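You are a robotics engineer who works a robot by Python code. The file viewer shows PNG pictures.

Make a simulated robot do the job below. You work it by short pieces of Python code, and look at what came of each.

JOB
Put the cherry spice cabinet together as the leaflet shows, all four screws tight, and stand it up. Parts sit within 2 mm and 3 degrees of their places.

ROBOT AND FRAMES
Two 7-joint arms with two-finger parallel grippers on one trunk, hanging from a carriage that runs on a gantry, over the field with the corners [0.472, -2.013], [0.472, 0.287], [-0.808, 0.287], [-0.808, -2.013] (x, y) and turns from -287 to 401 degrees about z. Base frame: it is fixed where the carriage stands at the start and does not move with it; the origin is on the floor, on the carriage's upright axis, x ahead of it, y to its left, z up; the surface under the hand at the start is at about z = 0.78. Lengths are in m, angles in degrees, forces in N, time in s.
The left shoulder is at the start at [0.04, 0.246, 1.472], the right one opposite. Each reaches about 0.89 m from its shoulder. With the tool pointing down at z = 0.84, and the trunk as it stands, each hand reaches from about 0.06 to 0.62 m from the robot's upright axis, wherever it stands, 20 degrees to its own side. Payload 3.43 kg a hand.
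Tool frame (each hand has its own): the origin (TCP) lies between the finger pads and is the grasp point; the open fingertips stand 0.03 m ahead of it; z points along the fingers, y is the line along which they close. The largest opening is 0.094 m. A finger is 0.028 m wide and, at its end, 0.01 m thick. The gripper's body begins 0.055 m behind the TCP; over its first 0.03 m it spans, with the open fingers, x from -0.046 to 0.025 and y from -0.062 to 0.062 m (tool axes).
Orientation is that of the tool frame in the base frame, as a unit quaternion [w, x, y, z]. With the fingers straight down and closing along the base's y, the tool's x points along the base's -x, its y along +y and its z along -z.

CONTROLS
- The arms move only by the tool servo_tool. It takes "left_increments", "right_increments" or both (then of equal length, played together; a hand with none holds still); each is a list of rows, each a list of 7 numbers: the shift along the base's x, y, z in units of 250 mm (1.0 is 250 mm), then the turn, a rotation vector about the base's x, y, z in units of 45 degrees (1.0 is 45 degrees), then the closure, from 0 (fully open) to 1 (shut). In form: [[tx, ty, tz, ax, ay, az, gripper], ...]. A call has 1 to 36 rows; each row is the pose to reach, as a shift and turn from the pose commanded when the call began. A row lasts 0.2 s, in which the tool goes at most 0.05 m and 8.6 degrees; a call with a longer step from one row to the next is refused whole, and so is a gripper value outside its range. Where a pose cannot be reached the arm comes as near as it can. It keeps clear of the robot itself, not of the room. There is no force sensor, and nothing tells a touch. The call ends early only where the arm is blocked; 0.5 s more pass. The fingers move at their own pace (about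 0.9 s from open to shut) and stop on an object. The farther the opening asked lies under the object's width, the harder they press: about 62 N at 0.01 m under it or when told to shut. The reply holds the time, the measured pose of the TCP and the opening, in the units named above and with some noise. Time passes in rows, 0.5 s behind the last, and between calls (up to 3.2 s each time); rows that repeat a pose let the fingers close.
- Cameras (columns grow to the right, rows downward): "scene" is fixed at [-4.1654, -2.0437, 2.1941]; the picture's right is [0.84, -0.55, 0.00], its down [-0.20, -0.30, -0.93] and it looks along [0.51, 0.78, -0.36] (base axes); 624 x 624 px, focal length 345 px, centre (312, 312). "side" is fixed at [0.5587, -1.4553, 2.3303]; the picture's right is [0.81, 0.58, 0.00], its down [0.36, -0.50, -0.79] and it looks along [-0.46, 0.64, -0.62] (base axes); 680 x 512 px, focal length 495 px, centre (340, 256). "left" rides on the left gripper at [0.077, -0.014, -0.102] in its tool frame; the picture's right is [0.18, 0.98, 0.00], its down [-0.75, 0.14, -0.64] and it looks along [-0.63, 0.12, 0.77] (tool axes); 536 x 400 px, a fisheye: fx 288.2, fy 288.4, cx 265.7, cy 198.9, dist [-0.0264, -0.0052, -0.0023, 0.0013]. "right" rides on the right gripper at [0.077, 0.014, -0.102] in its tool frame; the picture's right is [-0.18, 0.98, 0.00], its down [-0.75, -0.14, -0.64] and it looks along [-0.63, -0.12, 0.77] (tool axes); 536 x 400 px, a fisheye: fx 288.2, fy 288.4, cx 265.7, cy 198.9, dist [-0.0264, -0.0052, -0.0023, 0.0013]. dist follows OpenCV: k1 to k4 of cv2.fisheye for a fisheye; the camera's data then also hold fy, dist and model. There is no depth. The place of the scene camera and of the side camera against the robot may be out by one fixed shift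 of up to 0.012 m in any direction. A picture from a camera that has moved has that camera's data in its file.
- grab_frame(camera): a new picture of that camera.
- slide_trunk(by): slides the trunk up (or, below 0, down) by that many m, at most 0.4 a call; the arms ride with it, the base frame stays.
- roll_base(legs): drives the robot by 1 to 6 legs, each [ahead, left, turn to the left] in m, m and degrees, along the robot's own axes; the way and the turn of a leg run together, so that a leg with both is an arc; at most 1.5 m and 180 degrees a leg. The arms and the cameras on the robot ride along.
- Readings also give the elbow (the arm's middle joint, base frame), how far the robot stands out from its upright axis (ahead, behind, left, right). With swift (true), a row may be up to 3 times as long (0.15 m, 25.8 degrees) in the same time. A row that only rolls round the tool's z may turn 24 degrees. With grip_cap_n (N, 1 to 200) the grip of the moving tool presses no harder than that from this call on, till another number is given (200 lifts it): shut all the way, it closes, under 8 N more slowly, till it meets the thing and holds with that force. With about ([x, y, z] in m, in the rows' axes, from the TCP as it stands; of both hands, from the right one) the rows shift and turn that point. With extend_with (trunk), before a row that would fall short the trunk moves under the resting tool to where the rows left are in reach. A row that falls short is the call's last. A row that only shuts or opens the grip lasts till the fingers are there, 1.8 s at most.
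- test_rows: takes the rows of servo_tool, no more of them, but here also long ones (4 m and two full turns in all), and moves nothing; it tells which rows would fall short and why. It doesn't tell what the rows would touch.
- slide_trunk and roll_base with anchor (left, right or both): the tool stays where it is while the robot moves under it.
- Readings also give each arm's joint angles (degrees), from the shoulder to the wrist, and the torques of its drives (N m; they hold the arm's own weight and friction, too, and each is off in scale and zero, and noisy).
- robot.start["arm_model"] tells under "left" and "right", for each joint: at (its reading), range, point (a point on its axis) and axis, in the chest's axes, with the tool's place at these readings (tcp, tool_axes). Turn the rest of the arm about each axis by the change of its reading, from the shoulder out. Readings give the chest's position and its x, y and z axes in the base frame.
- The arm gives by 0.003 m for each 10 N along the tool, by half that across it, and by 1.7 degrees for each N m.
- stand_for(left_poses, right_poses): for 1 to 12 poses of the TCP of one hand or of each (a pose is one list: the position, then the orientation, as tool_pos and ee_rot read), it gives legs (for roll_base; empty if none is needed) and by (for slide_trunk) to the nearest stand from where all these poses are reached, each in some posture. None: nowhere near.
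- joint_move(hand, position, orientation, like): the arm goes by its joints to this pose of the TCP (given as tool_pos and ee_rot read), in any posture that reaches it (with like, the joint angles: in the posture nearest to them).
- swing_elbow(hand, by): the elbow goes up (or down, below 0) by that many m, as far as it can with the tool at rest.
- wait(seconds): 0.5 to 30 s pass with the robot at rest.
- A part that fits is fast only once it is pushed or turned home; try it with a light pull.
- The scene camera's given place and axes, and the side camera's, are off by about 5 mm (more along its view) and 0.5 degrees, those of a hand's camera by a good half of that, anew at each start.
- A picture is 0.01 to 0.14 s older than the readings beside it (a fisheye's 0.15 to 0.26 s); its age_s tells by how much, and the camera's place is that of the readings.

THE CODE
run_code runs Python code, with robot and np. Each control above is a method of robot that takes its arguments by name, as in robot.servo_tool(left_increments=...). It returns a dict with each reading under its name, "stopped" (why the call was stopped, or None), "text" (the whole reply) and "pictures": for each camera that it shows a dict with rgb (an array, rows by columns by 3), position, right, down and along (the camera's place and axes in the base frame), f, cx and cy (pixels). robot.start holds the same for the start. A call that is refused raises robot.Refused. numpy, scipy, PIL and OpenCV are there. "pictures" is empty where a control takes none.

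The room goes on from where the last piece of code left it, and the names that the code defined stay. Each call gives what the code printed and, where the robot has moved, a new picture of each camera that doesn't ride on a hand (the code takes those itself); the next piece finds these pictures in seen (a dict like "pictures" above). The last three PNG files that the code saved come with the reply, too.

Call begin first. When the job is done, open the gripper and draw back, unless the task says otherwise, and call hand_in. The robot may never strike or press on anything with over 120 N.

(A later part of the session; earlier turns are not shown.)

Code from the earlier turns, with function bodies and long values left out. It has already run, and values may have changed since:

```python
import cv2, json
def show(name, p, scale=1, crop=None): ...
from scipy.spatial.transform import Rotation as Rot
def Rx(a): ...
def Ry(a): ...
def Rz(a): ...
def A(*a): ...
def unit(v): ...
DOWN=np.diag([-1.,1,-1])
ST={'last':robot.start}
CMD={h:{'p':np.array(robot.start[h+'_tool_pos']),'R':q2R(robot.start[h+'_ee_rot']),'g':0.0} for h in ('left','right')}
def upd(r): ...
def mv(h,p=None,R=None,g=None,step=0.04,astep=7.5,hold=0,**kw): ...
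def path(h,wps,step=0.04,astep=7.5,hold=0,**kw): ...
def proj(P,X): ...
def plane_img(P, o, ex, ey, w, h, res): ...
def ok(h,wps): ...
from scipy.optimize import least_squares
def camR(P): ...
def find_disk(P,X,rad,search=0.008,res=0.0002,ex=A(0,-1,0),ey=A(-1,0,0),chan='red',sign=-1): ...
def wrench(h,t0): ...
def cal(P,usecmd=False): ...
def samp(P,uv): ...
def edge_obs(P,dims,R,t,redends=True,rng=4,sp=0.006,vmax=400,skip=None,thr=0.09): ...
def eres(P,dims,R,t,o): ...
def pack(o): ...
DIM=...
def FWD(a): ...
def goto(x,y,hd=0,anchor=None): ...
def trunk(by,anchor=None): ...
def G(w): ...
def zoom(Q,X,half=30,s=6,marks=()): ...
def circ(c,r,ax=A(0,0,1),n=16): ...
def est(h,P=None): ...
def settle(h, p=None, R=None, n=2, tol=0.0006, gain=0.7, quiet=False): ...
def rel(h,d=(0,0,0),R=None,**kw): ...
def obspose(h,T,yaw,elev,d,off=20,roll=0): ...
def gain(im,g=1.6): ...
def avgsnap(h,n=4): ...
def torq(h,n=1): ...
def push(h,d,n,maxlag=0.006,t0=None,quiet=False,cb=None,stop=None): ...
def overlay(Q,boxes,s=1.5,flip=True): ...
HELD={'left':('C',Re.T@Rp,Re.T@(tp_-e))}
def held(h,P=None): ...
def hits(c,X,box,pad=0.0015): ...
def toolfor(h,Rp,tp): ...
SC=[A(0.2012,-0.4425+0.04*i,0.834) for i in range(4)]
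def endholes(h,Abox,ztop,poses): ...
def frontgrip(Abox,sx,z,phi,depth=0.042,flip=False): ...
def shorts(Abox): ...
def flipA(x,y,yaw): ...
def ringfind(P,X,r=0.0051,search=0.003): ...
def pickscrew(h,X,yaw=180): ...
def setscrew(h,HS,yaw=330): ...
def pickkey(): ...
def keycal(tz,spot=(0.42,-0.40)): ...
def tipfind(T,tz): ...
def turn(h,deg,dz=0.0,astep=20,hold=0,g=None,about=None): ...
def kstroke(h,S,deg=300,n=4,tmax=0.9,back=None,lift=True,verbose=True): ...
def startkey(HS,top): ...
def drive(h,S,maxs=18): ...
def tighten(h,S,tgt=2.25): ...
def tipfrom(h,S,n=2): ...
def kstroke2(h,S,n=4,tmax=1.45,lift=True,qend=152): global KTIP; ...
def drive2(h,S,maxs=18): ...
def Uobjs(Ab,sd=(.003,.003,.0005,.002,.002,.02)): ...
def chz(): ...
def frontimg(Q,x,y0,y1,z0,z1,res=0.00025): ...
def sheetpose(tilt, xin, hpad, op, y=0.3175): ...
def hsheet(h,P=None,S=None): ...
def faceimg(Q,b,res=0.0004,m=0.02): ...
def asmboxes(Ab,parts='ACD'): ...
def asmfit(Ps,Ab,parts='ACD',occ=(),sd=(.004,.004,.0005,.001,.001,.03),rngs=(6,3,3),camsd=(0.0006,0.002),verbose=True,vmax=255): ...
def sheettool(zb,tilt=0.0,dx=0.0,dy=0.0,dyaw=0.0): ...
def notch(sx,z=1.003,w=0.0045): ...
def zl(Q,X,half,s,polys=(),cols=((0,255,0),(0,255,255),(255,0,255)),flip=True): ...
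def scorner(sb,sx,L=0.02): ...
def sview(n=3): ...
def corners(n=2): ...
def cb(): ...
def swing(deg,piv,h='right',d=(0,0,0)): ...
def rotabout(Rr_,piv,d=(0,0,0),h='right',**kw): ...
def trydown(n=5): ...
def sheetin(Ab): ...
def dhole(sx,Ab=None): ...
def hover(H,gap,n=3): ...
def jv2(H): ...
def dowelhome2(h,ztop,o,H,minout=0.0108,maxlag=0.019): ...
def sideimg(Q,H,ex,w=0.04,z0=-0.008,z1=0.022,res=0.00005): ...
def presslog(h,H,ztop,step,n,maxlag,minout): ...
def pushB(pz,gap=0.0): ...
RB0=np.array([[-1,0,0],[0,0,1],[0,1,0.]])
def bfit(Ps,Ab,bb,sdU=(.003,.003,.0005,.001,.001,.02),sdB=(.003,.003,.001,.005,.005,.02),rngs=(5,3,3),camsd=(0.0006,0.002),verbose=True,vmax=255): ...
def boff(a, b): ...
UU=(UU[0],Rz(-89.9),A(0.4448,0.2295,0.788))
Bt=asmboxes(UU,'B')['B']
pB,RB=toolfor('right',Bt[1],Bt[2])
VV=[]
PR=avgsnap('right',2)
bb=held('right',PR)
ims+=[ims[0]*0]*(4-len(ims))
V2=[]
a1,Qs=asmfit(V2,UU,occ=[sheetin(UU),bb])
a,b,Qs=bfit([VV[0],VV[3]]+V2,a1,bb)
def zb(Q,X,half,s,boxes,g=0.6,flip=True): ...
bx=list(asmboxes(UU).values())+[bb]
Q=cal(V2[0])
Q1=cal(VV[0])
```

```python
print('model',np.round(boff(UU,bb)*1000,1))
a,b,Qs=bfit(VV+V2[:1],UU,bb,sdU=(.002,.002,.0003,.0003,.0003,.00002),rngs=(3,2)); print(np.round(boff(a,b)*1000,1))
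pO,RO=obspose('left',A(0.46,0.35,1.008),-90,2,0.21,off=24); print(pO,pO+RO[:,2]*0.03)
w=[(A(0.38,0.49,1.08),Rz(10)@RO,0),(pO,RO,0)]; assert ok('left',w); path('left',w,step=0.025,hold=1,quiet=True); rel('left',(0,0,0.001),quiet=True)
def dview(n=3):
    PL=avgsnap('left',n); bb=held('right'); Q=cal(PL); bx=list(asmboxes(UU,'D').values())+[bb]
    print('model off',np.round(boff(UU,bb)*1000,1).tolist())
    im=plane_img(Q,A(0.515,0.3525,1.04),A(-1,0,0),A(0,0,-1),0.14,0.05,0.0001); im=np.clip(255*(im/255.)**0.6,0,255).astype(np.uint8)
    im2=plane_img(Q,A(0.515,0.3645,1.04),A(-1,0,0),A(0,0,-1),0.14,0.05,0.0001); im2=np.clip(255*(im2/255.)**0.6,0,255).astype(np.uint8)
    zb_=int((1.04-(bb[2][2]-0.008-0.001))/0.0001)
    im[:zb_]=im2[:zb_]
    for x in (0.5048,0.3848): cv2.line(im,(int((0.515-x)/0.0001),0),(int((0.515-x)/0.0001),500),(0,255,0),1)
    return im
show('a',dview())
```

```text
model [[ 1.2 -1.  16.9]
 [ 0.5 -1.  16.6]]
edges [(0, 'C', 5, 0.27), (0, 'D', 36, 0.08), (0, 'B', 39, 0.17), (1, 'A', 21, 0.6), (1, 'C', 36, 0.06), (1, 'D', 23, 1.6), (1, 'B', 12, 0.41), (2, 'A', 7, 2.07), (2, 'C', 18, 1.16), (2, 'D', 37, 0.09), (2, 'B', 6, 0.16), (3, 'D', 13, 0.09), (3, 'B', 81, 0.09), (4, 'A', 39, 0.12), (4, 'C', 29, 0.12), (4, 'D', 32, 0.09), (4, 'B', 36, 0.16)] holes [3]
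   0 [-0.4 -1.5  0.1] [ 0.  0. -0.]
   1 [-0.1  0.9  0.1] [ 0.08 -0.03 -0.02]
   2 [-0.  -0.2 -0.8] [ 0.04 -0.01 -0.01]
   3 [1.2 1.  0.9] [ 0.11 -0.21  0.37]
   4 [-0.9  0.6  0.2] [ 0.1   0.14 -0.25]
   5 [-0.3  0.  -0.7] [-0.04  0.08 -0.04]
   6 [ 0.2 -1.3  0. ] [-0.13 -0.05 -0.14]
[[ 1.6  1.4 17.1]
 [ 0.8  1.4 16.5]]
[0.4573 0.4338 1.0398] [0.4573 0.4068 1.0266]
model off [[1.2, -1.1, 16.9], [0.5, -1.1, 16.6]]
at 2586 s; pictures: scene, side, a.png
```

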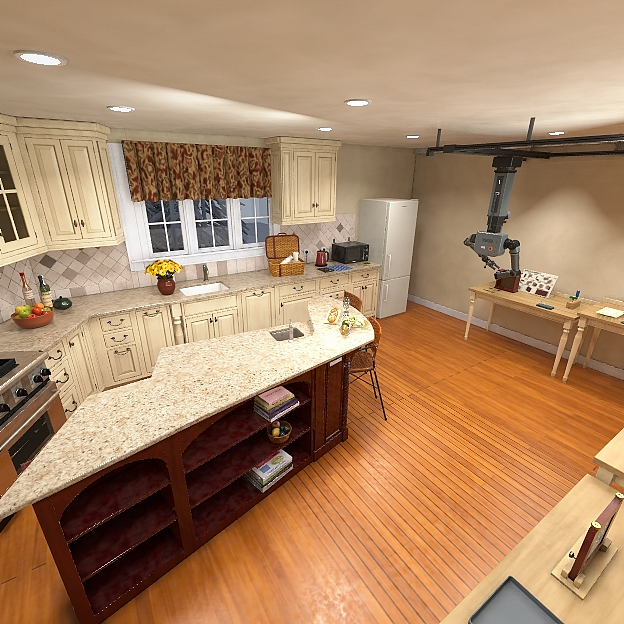

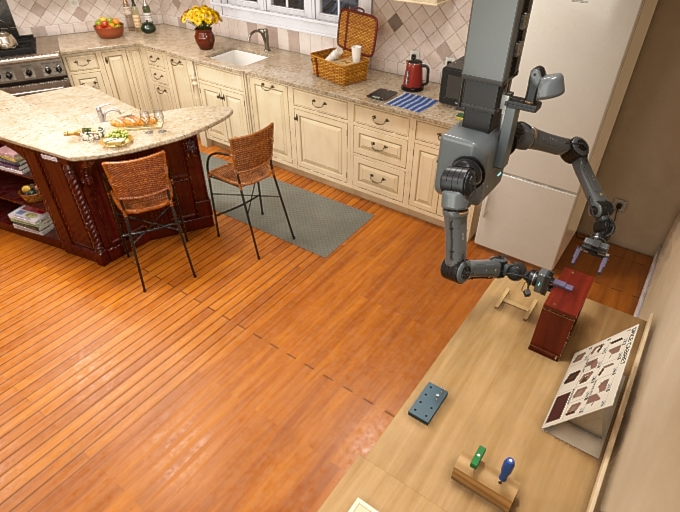

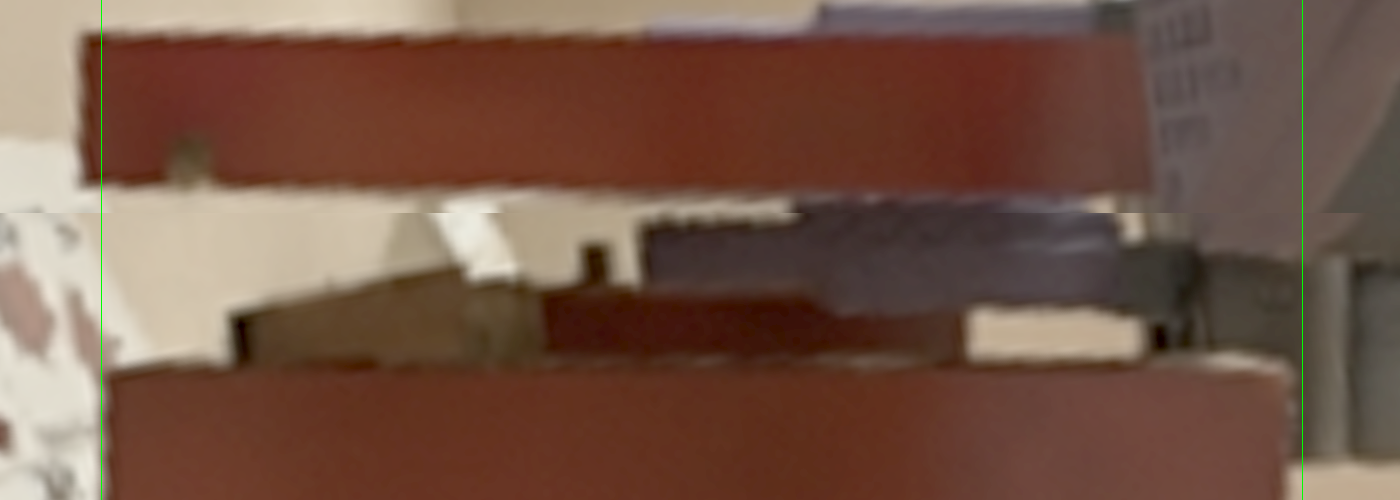

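```python
BIAS=A(0.0004,0.0021,0.0)
def bo(n=1):
    out=[]
    for i in range(n):
        if i: upd(robot.wait(seconds=0.5))
        out.append(boff(UU,held('right'))+BIAS)
    return np.mean(out,0)
def bs(): return np.round(bo()*1000,1).tolist()
bb=held('right'); rotabout(Rx(-0.8),bb[2],d=(-0.0013,-0.001,-0.002),hold=1)
for i in range(4):
    o=bo(2); print(np.round(o*1000,1).tolist())
    d=-(0.7*o[0]+0.3*o[1])*[1,1,0]+[0,0,0.0115-o[0,2]]
    if np.abs(d[:2]).max()<0.0005 and abs(d[2])<0.001: break
    rel('right',d*0.8,quiet=True)
im1=dview(); t0=torq('right',3)
o=push('right',(0,0,-0.001),6,maxlag=0.002,t0=t0,cb=bs)
show('a',np.vstack([im1,dview()]))
```

```text
[[0.2, 0.1, 13.7], [-0.8, 0.2, 15.8]]
[[-0.8, 0.6, 12.2], [-1.8, 0.6, 14.4]]
[[0.1, 0.9, 11.3], [-0.7, 0.9, 13.4]]
[[1.3, -0.1, 9.9], [0.3, -0.1, 12.2]]
model off [[0.1, -3.3, 11.7], [-1.0, -3.3, 14.0]]
0 cmd [0.4232 0.2292 1.0253] at [0.4231 0.2293 1.0239] lag -1.5 F [ 0.  1. -1.] rot [ 0.2 -0.1 -0.1] [[0.3, -1.3, 11.9], [-0.9, -1.3, 14.2]]
1 cmd [0.4232 0.2292 1.0243] at [0.4225 0.2289 1.0222] lag -2.1 F [ 1.  3. -3.] rot [ 0.2 -0.1 -0.1] [[-0.4, -1.6, 10.3], [-1.4, -1.6, 12.5]]
2 cmd [0.4232 0.2292 1.0233] at [0.4223 0.2292 1.0208] lag -2.6 F [ 1.  1. -1.] rot [ 0.2 -0.1 -0.1] [[-0.6, -1.3, 8.9], [-1.6, -1.3, 11.0]]
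3 cmd [0.4232 0.2292 1.0223] at [0.4215 0.2286 1.021 ] lag -1.3 F [ 0.  2. -2.] rot [ 0.2 -0.1 -0.1] [[-1.4, -2.0, 9.2], [-2.4, -1.9, 11.2]]
4 cmd [0.4232 0.2292 1.0213] at [0.4218 0.2286 1.0205] lag -0.9 F [-0.  2. -1.] rot [ 0.3 -0.1 -0.1] [[-1.0, -1.9, 8.7], [-2.0, -1.9, 10.7]]
5 cmd [0.4232 0.2292 1.0203] at [0.422  0.2282 1.0198] lag -0.5 F [ 0.  2. -3.] rot [ 0.5 -0.2 -0.1] [[-0.8, -2.3, 8.5], [-1.9, -2.3, 9.6]]
model off [[-0.9, -3.6, 8.6], [-2.0, -3.6, 9.7]]
at 2596 s; pictures: scene, side, a.png
```

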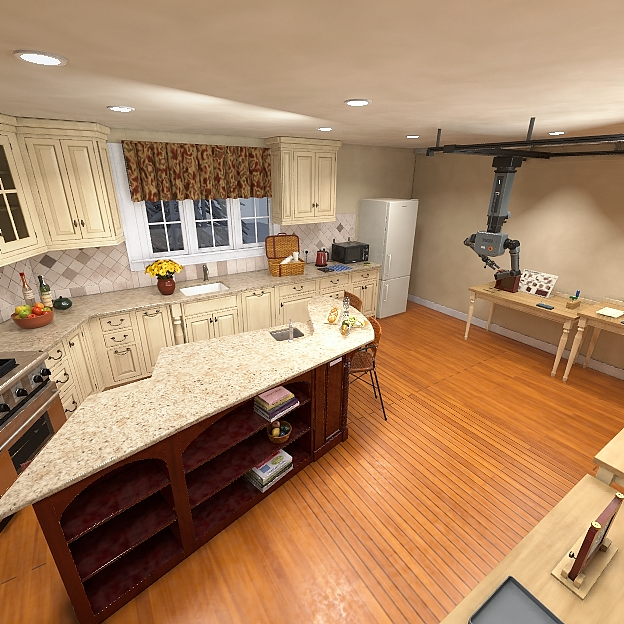

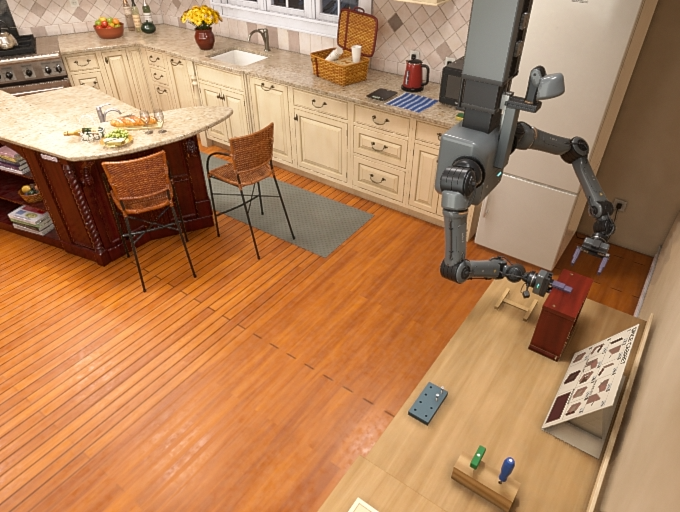

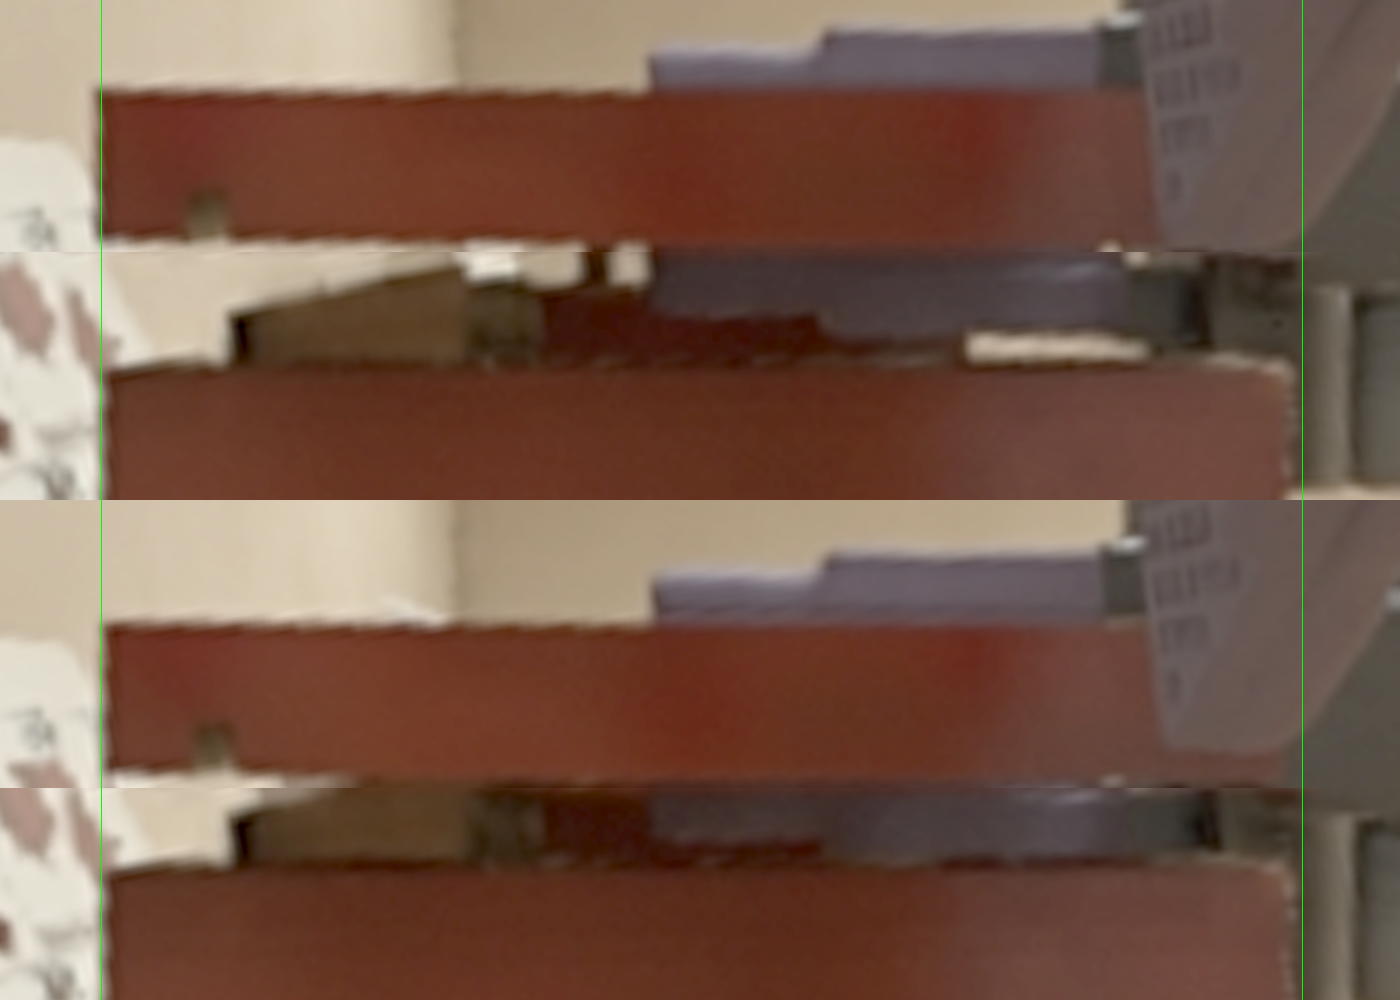

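```python
o=push('right',(0,0,-0.001),4,maxlag=0.003,t0=t0,cb=bs)
show('a',dview())
```

```text
0 cmd [0.4232 0.2292 1.0193] at [0.4218 0.2295 1.0195] lag 0.1 F [-0. -1. -3.] rot [ 0.8 -0.1 -0. ] [[-1.1, -0.9, 8.7], [-2.0, -0.9, 8.6]]
1 cmd [0.4232 0.2292 1.0183] at [0.4219 0.2294 1.0194] lag 1.0 F [ 3.  1. -7.] rot [ 0.8 -0.2 -0.1] [[-0.9, -1.0, 8.6], [-2.0, -1.0, 8.5]]
2 cmd [0.4232 0.2292 1.0173] at [0.4225 0.2294 1.0192] lag 1.9 F [  4.   2. -13.] rot [ 0.7 -0.7  0.1] [[-0.6, -0.9, 8.7], [-0.9, -0.9, 8.8]]
3 cmd [0.4232 0.2292 1.0163] at [0.4226 0.2295 1.0188] lag 2.5 F [  5.   3. -15.] rot [ 0.6 -0.9  0.1] [[-0.5, -0.8, 8.3], [-0.9, -0.8, 8.8]]
model off [[-0.6, -3.0, 8.1], [-1.1, -3.0, 8.9]]
at 2598 s; pictures: scene, side, a.png
```

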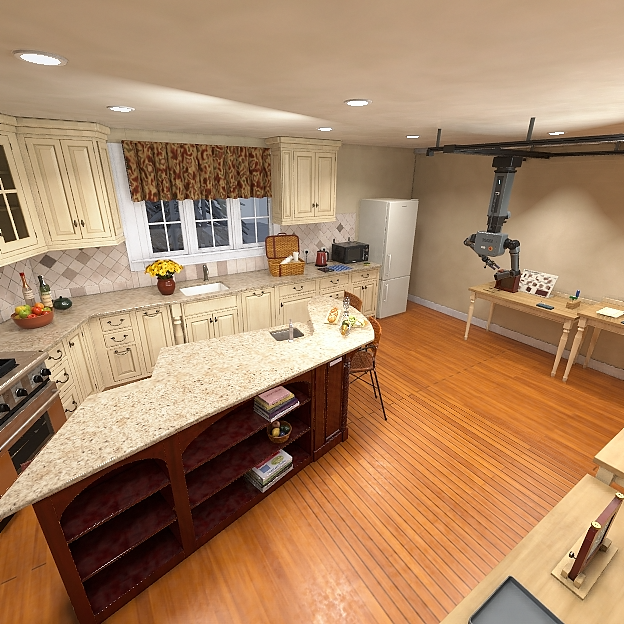

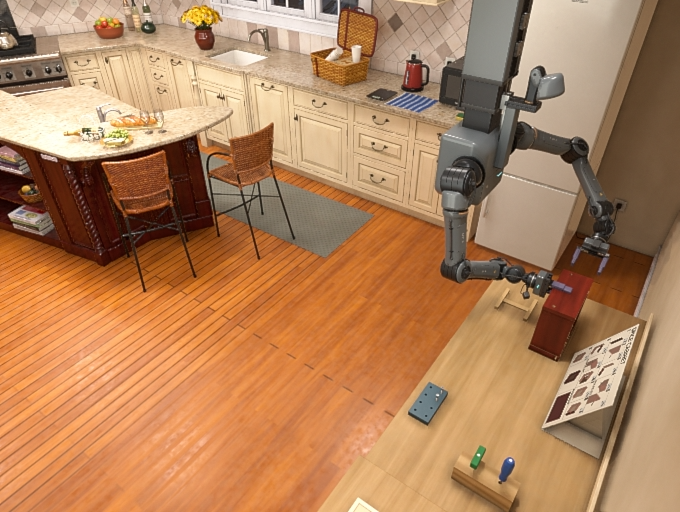

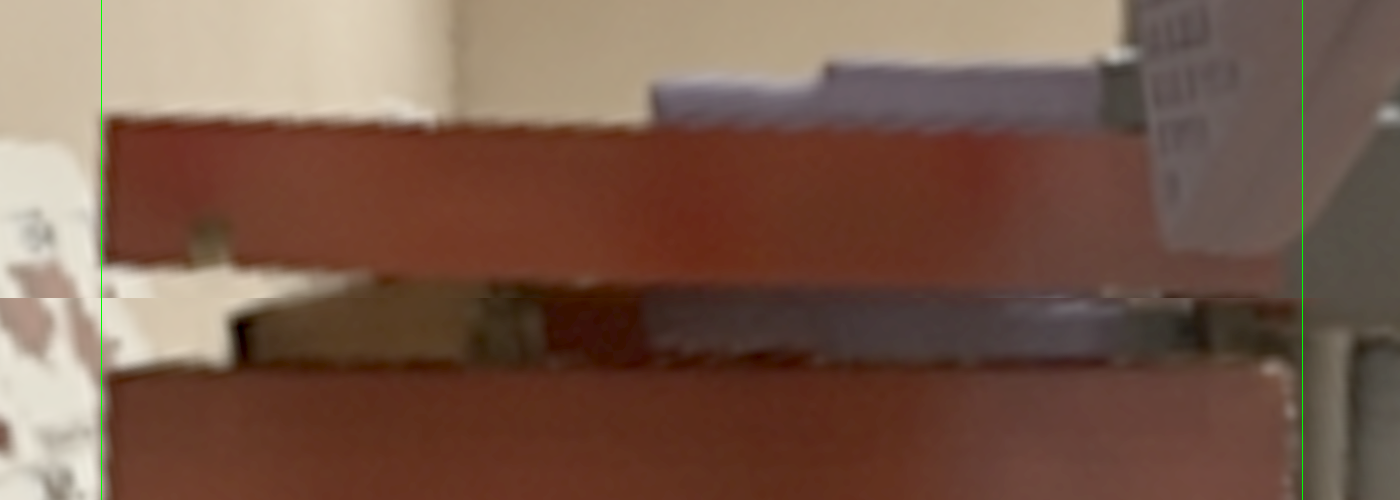

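```python
rel('right',(0,0,0.0055),step=0.002,quiet=True,hold=1); print(bs())
pF,RF=obspose('left',A(0.385,0.365,1.008),-12,3,0.20,off=24); print(pF,pF+RF[:,2]*0.03)
w=[(A(0.42,0.49,1.05),RO,None),(A(0.31,0.46,1.05),Rz(40)@RO,None),(pF,RF,None)]; assert ok('left',w); path('left',w,step=0.025,hold=1,quiet=True); rel('left',(0,0,0.001),quiet=True)
def fview(n=3):
    PL=avgsnap('left',n); Q=cal(PL); bb=held('right'); print('off',bs())
    im=plane_img(Q,A(0.3848,0.375,1.045),A(0,-1,0),A(0,0,-1),0.06,0.06,0.0001); im=np.clip(255*(im/255.)**0.6,0,255).astype(np.uint8).copy()
    for y in (0.3645,0.3525,0.3365): cv2.line(im,(int(round((0.375-y)/0.0001)),0),(int(round((0.375-y)/0.0001)),600),(0,255,0),1)
    return np.hstack([im,cv2.resize(PL['rgb'][::-1,::-1],(804,600))])
show('a',fview())
```

```text
[[-0.4, -1.2, 7.8], [-1.7, -1.2, 10.0]]
[0.3129 0.3783 1.0407] [0.3391 0.3728 1.0271]
off [[-0.5, -1.2, 7.9], [-1.5, -1.1, 10.3]]
at 2603 s; pictures: scene, side, a.png
```

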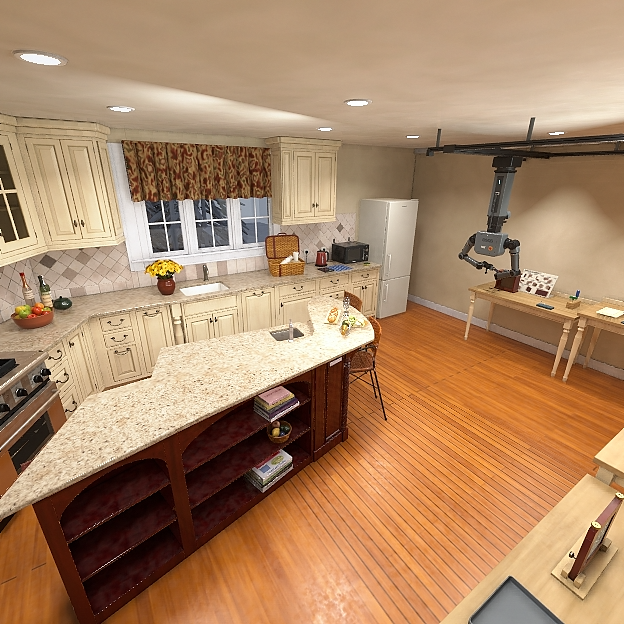

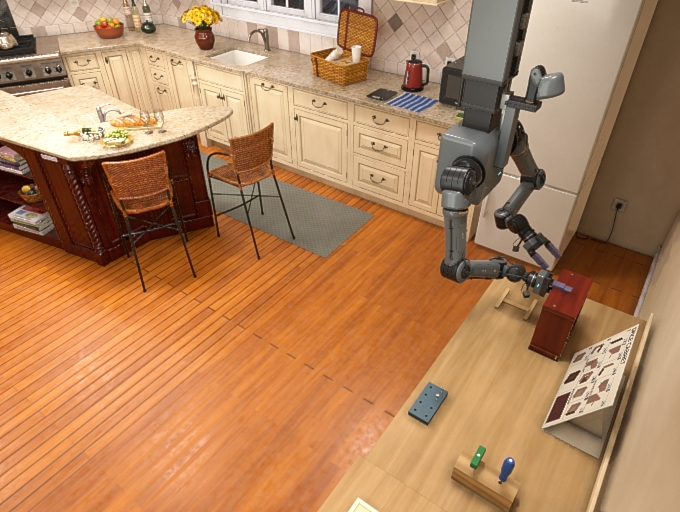

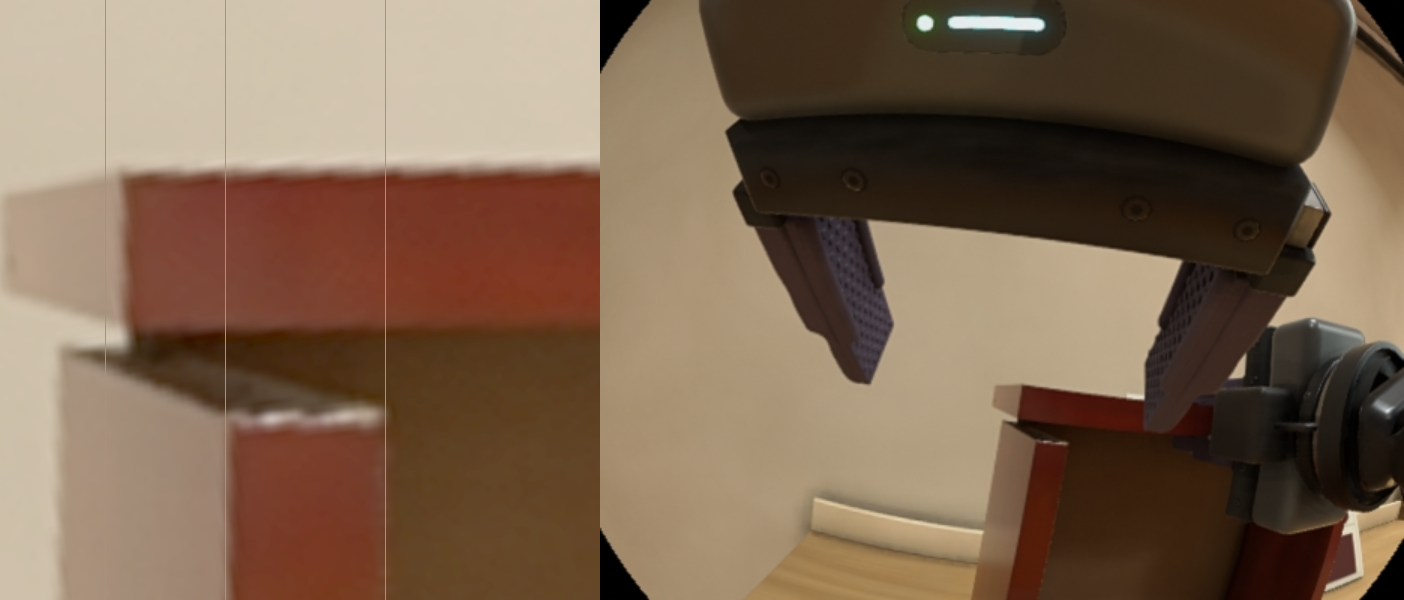

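```python
BIAS=A(0.0016,0.0016,0)
rel('right',(-0.0003,0.0014,0.003),quiet=True,hold=1)
for i in range(5):
    o=bo(2); print(np.round(o*1000,1).tolist())
    d=-(0.7*o[0]+0.3*o[1])*[1,1,0]+[0,0,0.0105-o[0,2]]
    if np.abs(d[:2]).max()<0.0006 and abs(d[2])<0.0015: break
    rel('right',d*0.6,quiet=True)
im1=fview()
o=push('right',(0,0,-0.002),4,maxlag=0.002,t0=t0,cb=bs)
show('a',np.hstack([im1[:,:600],fview()[:,:600]]))
```

```text
[[0.1, -0.5, 10.5], [-1.0, -0.5, 13.3]]
off [[0.0, -0.6, 10.3], [-1.1, -0.6, 13.2]]
0 cmd [0.4229 0.2306 1.0228] at [0.4228 0.2305 1.0211] lag -1.8 F [ 0.  2. -1.] rot [ 0.1  0.2 -0.1] [[1.2, -0.5, 8.7], [0.0, -0.5, 11.3]]
1 cmd [0.4229 0.2306 1.0208] at [0.4218 0.2306 1.0191] lag -1.8 F [-1.  2. -1.] rot [ 0.1  0.2 -0.1] [[0.1, -0.4, 6.6], [-0.9, -0.4, 9.4]]
2 cmd [0.4229 0.2306 1.0188] at [0.4231 0.2312 1.0179] lag -0.9 F [-0. -1.  0.] rot [0.4 0.1 0.2] [[0.8, 0.4, 6.1], [0.9, 0.4, 7.7]]
3 cmd [0.4229 0.2306 1.0168] at [0.4217 0.2318 1.017 ] lag 0.1 F [ 2.  2. -7.] rot [ 0.5 -0.1  0.2] [[-0.5, 1.0, 5.6], [-0.4, 1.0, 6.6]]
off [[-0.5, 1.0, 5.5], [-0.7, 1.0, 6.1]]
at 2608 s; pictures: scene, side, a.png
```

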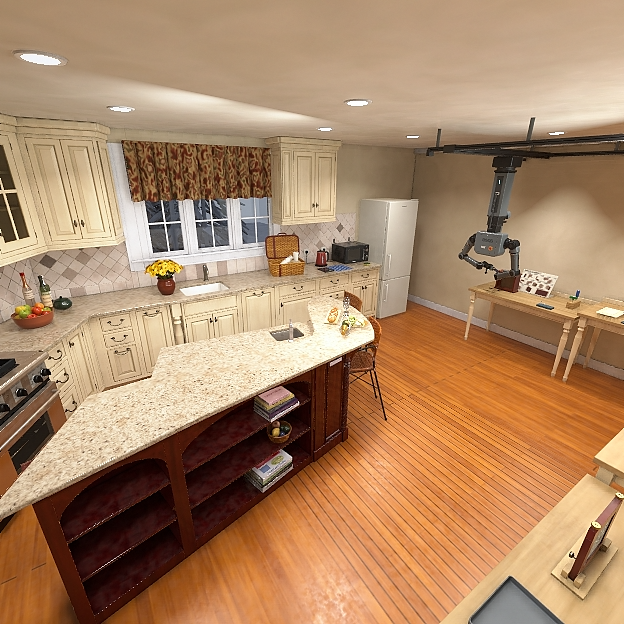

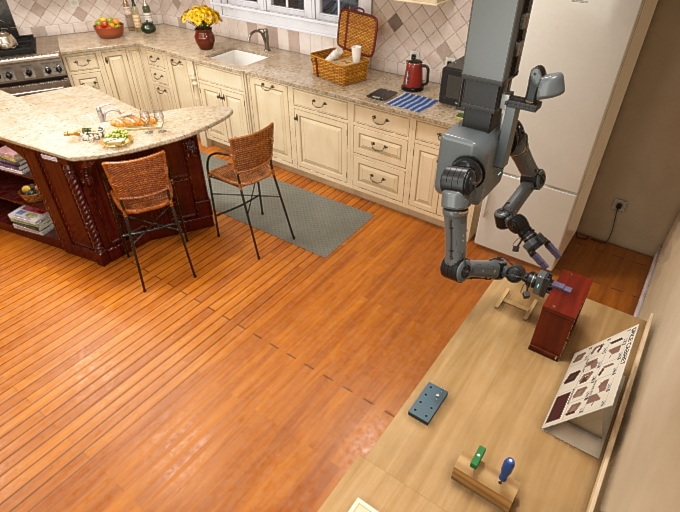

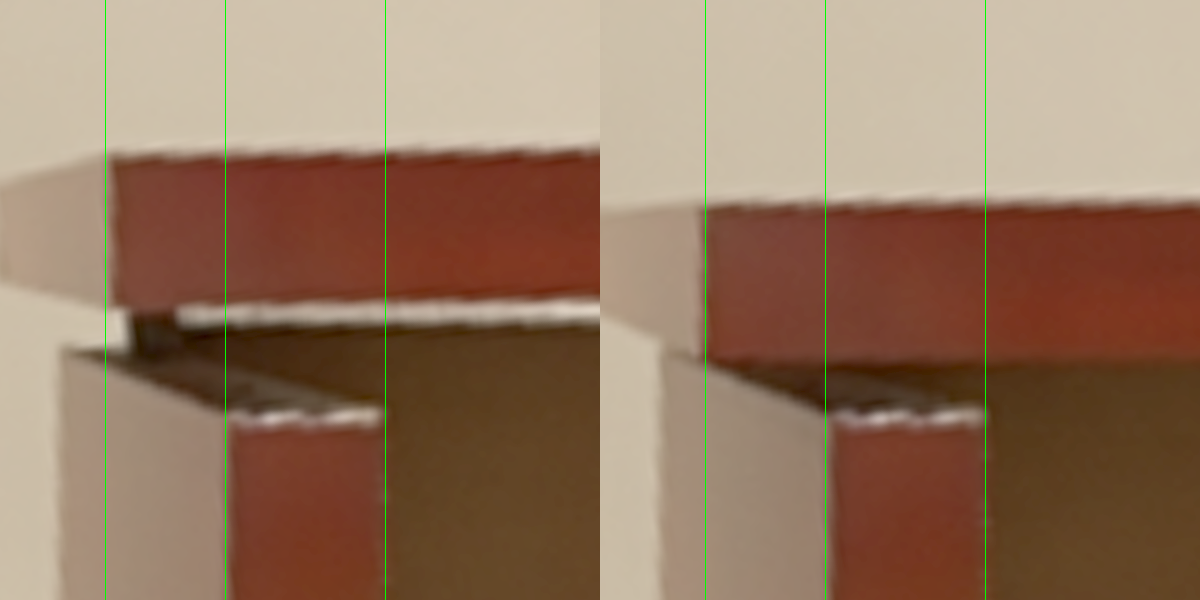

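```python
def levelpress(n,step=0.0012,fmax=26):
    for i in range(n):
        bb=held('right'); Rw=asmboxes(UU,'B')['B'][1]; dr=Rot.from_matrix(Rw@bb[1].T).as_rotvec()*[1,1,0]
        rel('right',(0,0,-step),R=Rot.from_rotvec(dr*0.8).as_matrix(),quiet=True)
        e,Re=est('right'); w_=wrench('right',t0); bb=held('right'); dr=np.degrees(Rot.from_matrix(bb[1]@Rw.T).as_rotvec())
        print(i,bs(),'lag %.1f'%((e[2]-CMD['right']['p'][2])*1000),np.round(w_[:3]),np.round(dr,1),ST['last']['right_opening'])
        if -w_[2]>fmax or bo()[:,2].max()<0.0006 or ST['last']['right_opening']>0.0215: break
levelpress(10)
show('a',fview())
```

```text
0 [[-0.3, 1.1, 5.4], [-1.0, 1.1, 6.5]] lag 1.1 [ 3.  4. -9.] [-0.3 -0.2 -0.2] 0.0201
1 [[0.7, 0.1, 4.6], [-0.0, 0.1, 5.2]] lag 1.2 [ 4.  1. -7.] [-0.1 -0.3 -0.2] 0.0201
2 [[0.3, 0.4, 4.3], [-0.2, 0.4, 4.5]] lag 2.0 [  5.   3. -14.] [-0.1 -0.2 -0.1] 0.0201
3 [[0.2, 0.5, 3.9], [-0.3, 0.5, 4.1]] lag 2.7 [  7.   4. -16.] [-0.1 -0.3 -0.1] 0.0201
4 [[0.7, 0.4, 3.6], [-0.2, 0.4, 3.7]] lag 3.7 [  5.   2. -16.] [-0.  -0.1 -0.2] 0.0201
5 [[0.6, -0.6, 3.6], [-0.1, -0.6, 3.5]] lag 4.8 [  6.   5. -18.] [ 0.  -0.2 -0.2] 0.0201
6 [[0.7, 1.1, 3.0], [-0.0, 1.1, 3.0]] lag 5.4 [  7.   4. -22.] [-0.  -0.2 -0.2] 0.0201
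7 [[0.3, 1.1, 2.3], [-0.4, 1.1, 2.6]] lag 6.1 [  7.   4. -25.] [-0.1 -0.2 -0.2] 0.0201
8 [[0.5, 0.9, 2.8], [-0.1, 0.9, 2.8]] lag 7.6 [  7.   1. -23.] [ 0.  -0.2 -0.1] 0.0201
9 [[0.7, -0.1, 1.7], [-0.1, -0.1, 1.6]] lag 7.6 [  9.   3. -28.] [ 0.  -0.3 -0.2] 0.0201
off [[0.7, -0.1, 1.6], [-0.1, -0.1, 1.5]]
at 2612 s; pictures: scene, side, a.png
```

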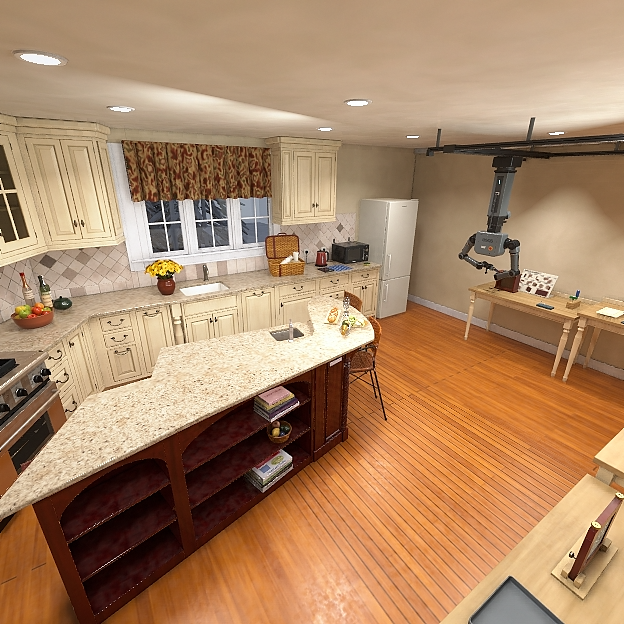

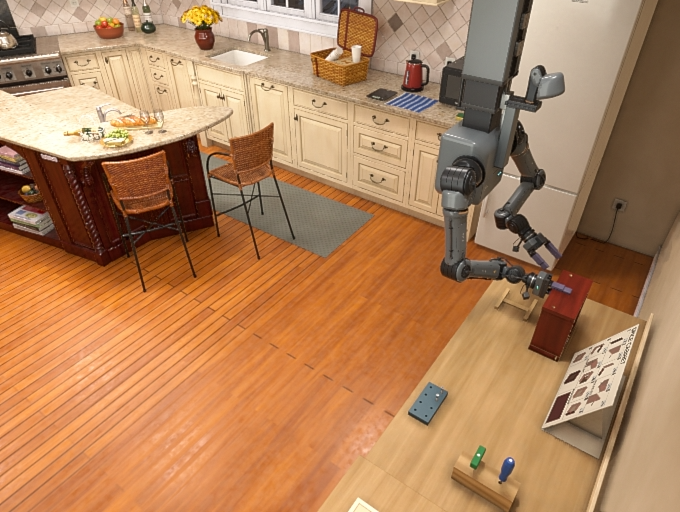

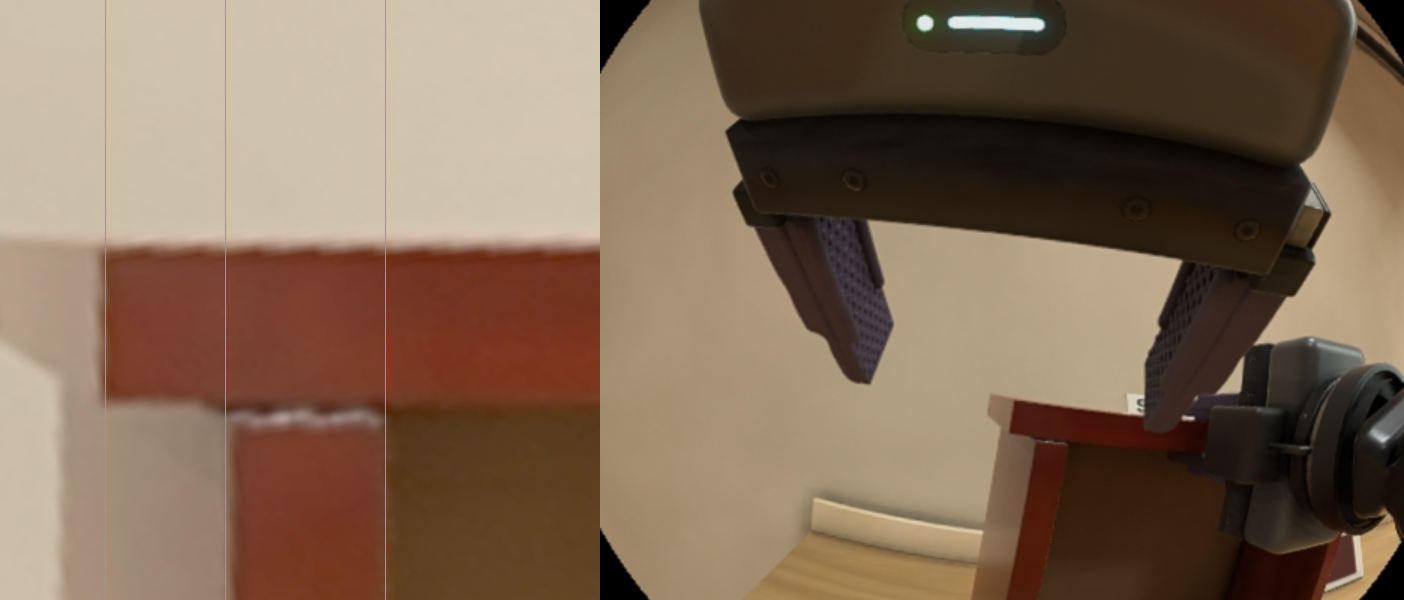

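```python
e,Re=est('right'); mv('right',e+[0,0,0.0005],Re,step=0.002,astep=0.5,hold=1,quiet=True); print(bs(),np.round(wrench('right',t0)[:3]))
mv('right',g=G(0.045),hold=4,quiet=True); rel('right',(-0.05,0,0),step=0.008,quiet=True); rel('right',(-0.045,-0.02,0),step=0.015,hold=1)
PL=avgsnap('left',3); Q=cal(PL)
show('a',zb(Q,A(0.385,0.345,1.005),35,9,list(asmboxes(UU,'DB').values())))
w=[(A(0.33,0.13,1.08),Rz(20)@Ry(20)@FWD(135),None),(A(0.38,0.10,1.12),Rz(60)@Ry(55)@FWD(180),None),(A(0.43,0.11,1.12),Rz(100)@DOWN,None),(A(0.464,0.115,1.09),Rz(180)@DOWN,1)]
print(ok('right',w))
```

```text
[[0.7, -0.2, 1.8], [-0.3, -0.2, 1.6]] [ 2.  2. -7.]
right p [0.3279 0.2093 1.0129] err mm [ 0.5 -1.5 -0. ] rot [-0.   0.1 -0.1] open 0.0452 q [-6.5, 17.1, -68.9, 92.5, 70.5, 5.5, -75.2] t 2618.4
True
at 2619 s; pictures: scene, side, a.png
```

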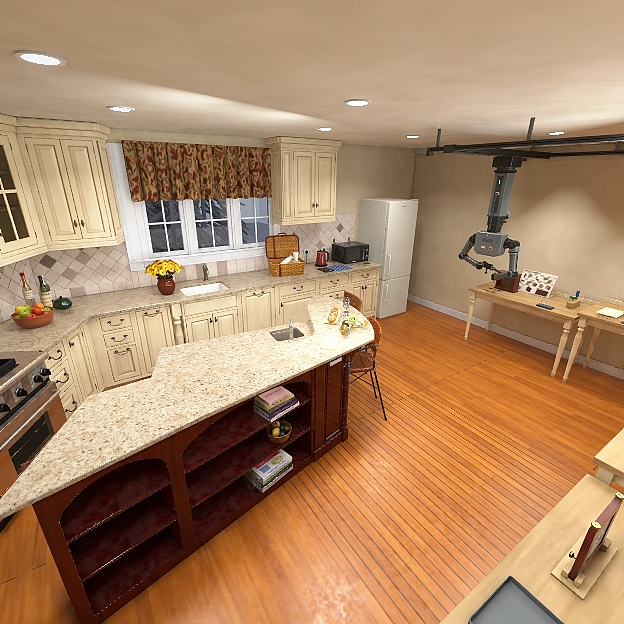

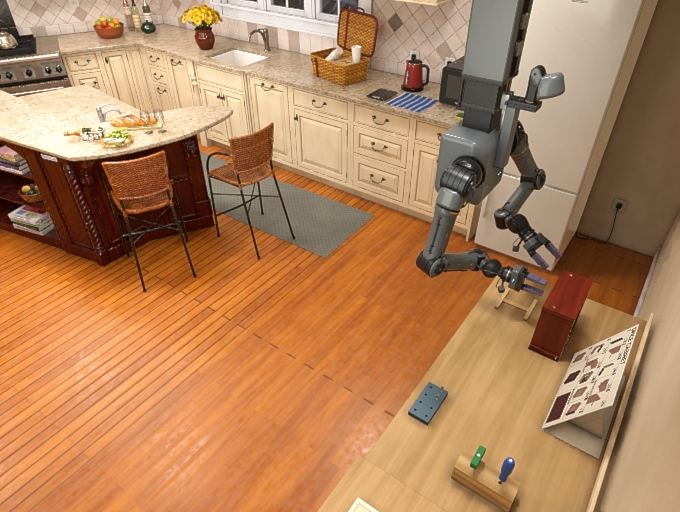

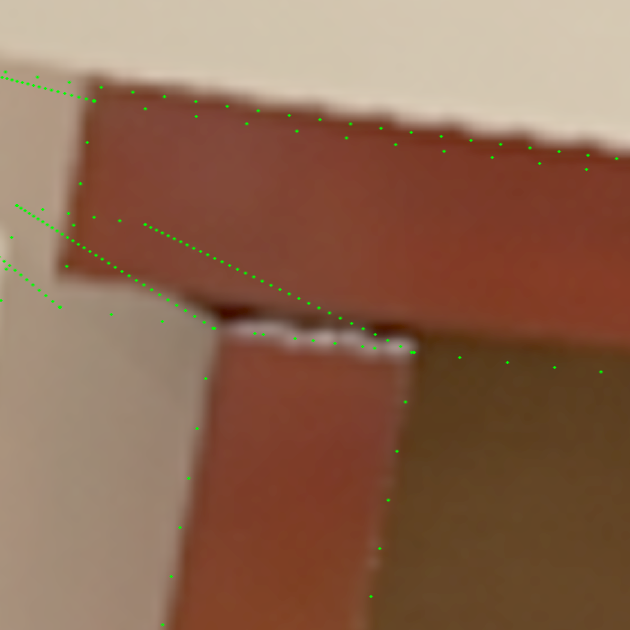

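```python
path('right',w,quiet=True)
R=Rz(180)@DOWN
for y in (0.1155,0.344,0.1155):
    H=A(0.459,y,0)
    w=[(H+[0,0,1.08],R,1)]; assert ok('right',w+[(H+[0,0,1.03],R,1)]); path('right',w,quiet=True); mv('right',H+[0,0,1.056],step=0.006,quiet=True); rel('right',(0,0,-0.001),quiet=True)
    presslog('right',H,1.019,0.0025,12,0.0135,-0.004); mv('right',H+[0,0,1.08],step=0.005,quiet=True)
PL=avgsnap('left',3); Q=cal(PL)
show('a',np.hstack([zb(Q,A(0.385,0.345,1.005),35,9,list(asmboxes(UU,'DB').values())),zb(Q,A(0.385,0.115,1.005),35,9,list(asmboxes(UU,'CB').values()))]))
```

```text
[(2.8, -0.7), (0.7, -0.3), (-0.9, 0.6), (-0.9, 3.1), (-0.2, 6.3), (-0.2, 8.8), (-0.2, 11.3), (-0.0, 14.0)] [ 13.   3. -41.]
[(2.3, -1.2), (0.7, -0.3), (0.2, 1.7), (0.8, 4.8), (0.5, 7.0), (0.5, 9.5), (0.4, 11.9), (0.5, 14.5)] [  6.   3. -35.]
[(2.7, -0.8), (-1.4, -2.4), (-1.4, 0.1), (-1.4, 2.6), (-1.5, 5.0), (-1.5, 7.5), (0.3, 11.8), (0.3, 14.3)] [ 12.   4. -40.]
at 2656 s; pictures: scene, side, a.png
```

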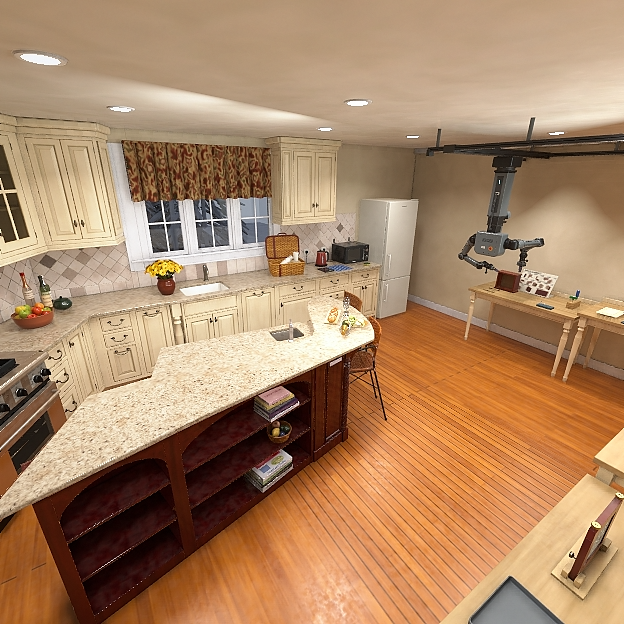

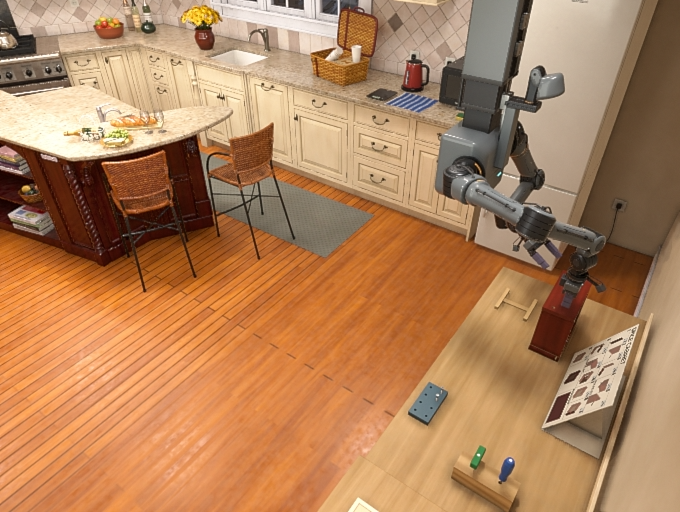

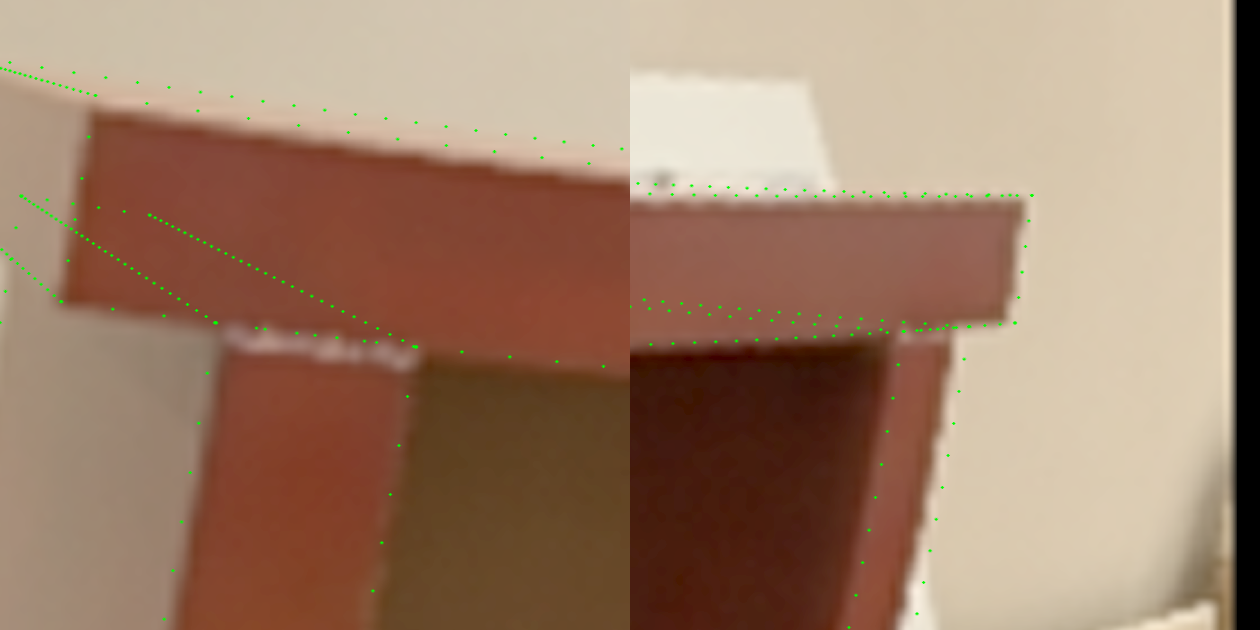

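```python
print(SC)
w=[(A(0.30,0.45,1.08),RF,None),(A(0.33,0.58,1.12),Rz(-20)@Ry(20)@RF,None)]; assert ok('left',w); path('left',w,quiet=True)
HSs={}
for sx in (-1,1):
    X=UU[2]+UU[1]@A(sx*0.115,-0.025,0); X[2]=1.019
    mv('right',X+[0,0,0.09],R,g=G(0.03),hold=1,quiet=True); rel('right',(0,0,-0.003),quiet=True)
    P=avgsnap('right',2); Y,sc,_=find_disk(cal(P),X,0.0052,0.004,chan='red'); print(sx,X,Y,sc); HSs[sx]=Y
    show('a' if sx<0 else 'b',gain(zoom(cal(P),Y,22,10,[circ(Y,0.0052)])))
```

```text
[array([ 0.2012, -0.4425,  0.834 ]), array([ 0.2012, -0.4025,  0.834 ]), array([ 0.2012, -0.3625,  0.834 ]), array([ 0.2012, -0.3225,  0.834 ])]
-1 [0.4196 0.3445 1.019 ] [0.4219 0.3454 1.019 ] 0.8474411964416504
1 [0.42   0.1145 1.019 ] [0.4203 0.1147 1.019 ] 0.8132461905479431
at 2664 s; pictures: scene, side, a.png, b.png
```

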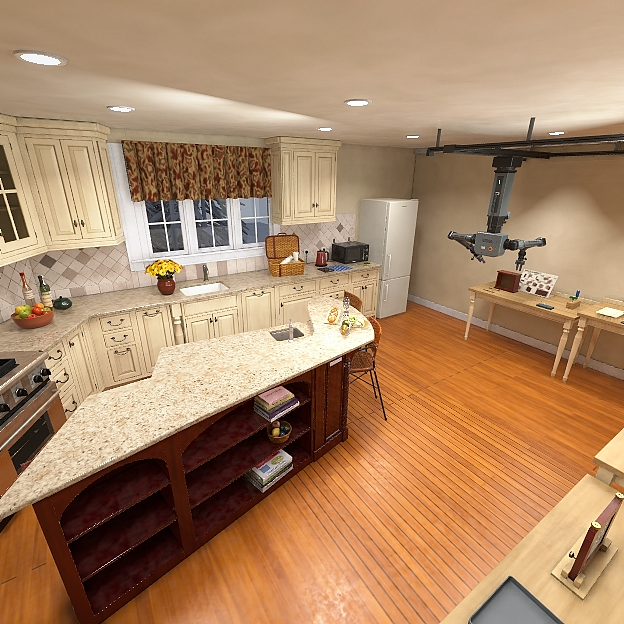

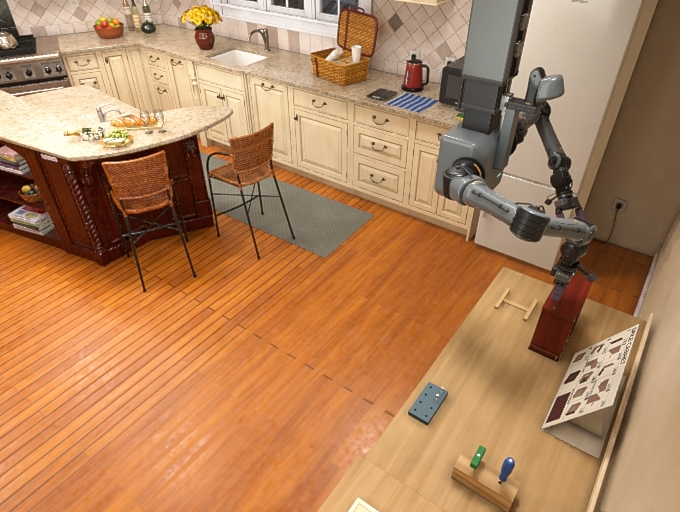

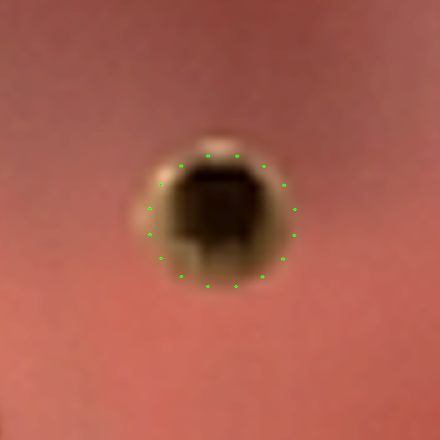

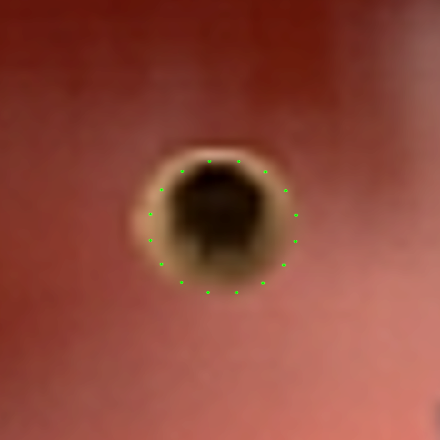

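```python
mv('right',(0.37,0.02,1.11),quiet=True); rel('left',(0,0,0.04),quiet=True)
trunk(1.42-chz()); goto(-0.14,-0.06)
im=pickscrew('right',SC[2],180); show('a',im)
```

```text
chest [-0.0441, 0.281, 1.4164] [('left', array([0.3317, 0.577 , 1.1281])), ('right', array([0.3691, 0.0206, 1.0777]))]
base [-0.1409 -0.0648  0.6   ] chest [-0.1419, -0.0654, 1.4167] [('left', array([0.2325, 0.2334, 1.1287])), ('right', array([ 0.2716, -0.3244,  1.0774]))]
screw at [ 0.2024 -0.3627  0.834 ] 0.7153319
open 0.0082
at 2682 s; pictures: scene, side, a.png
```

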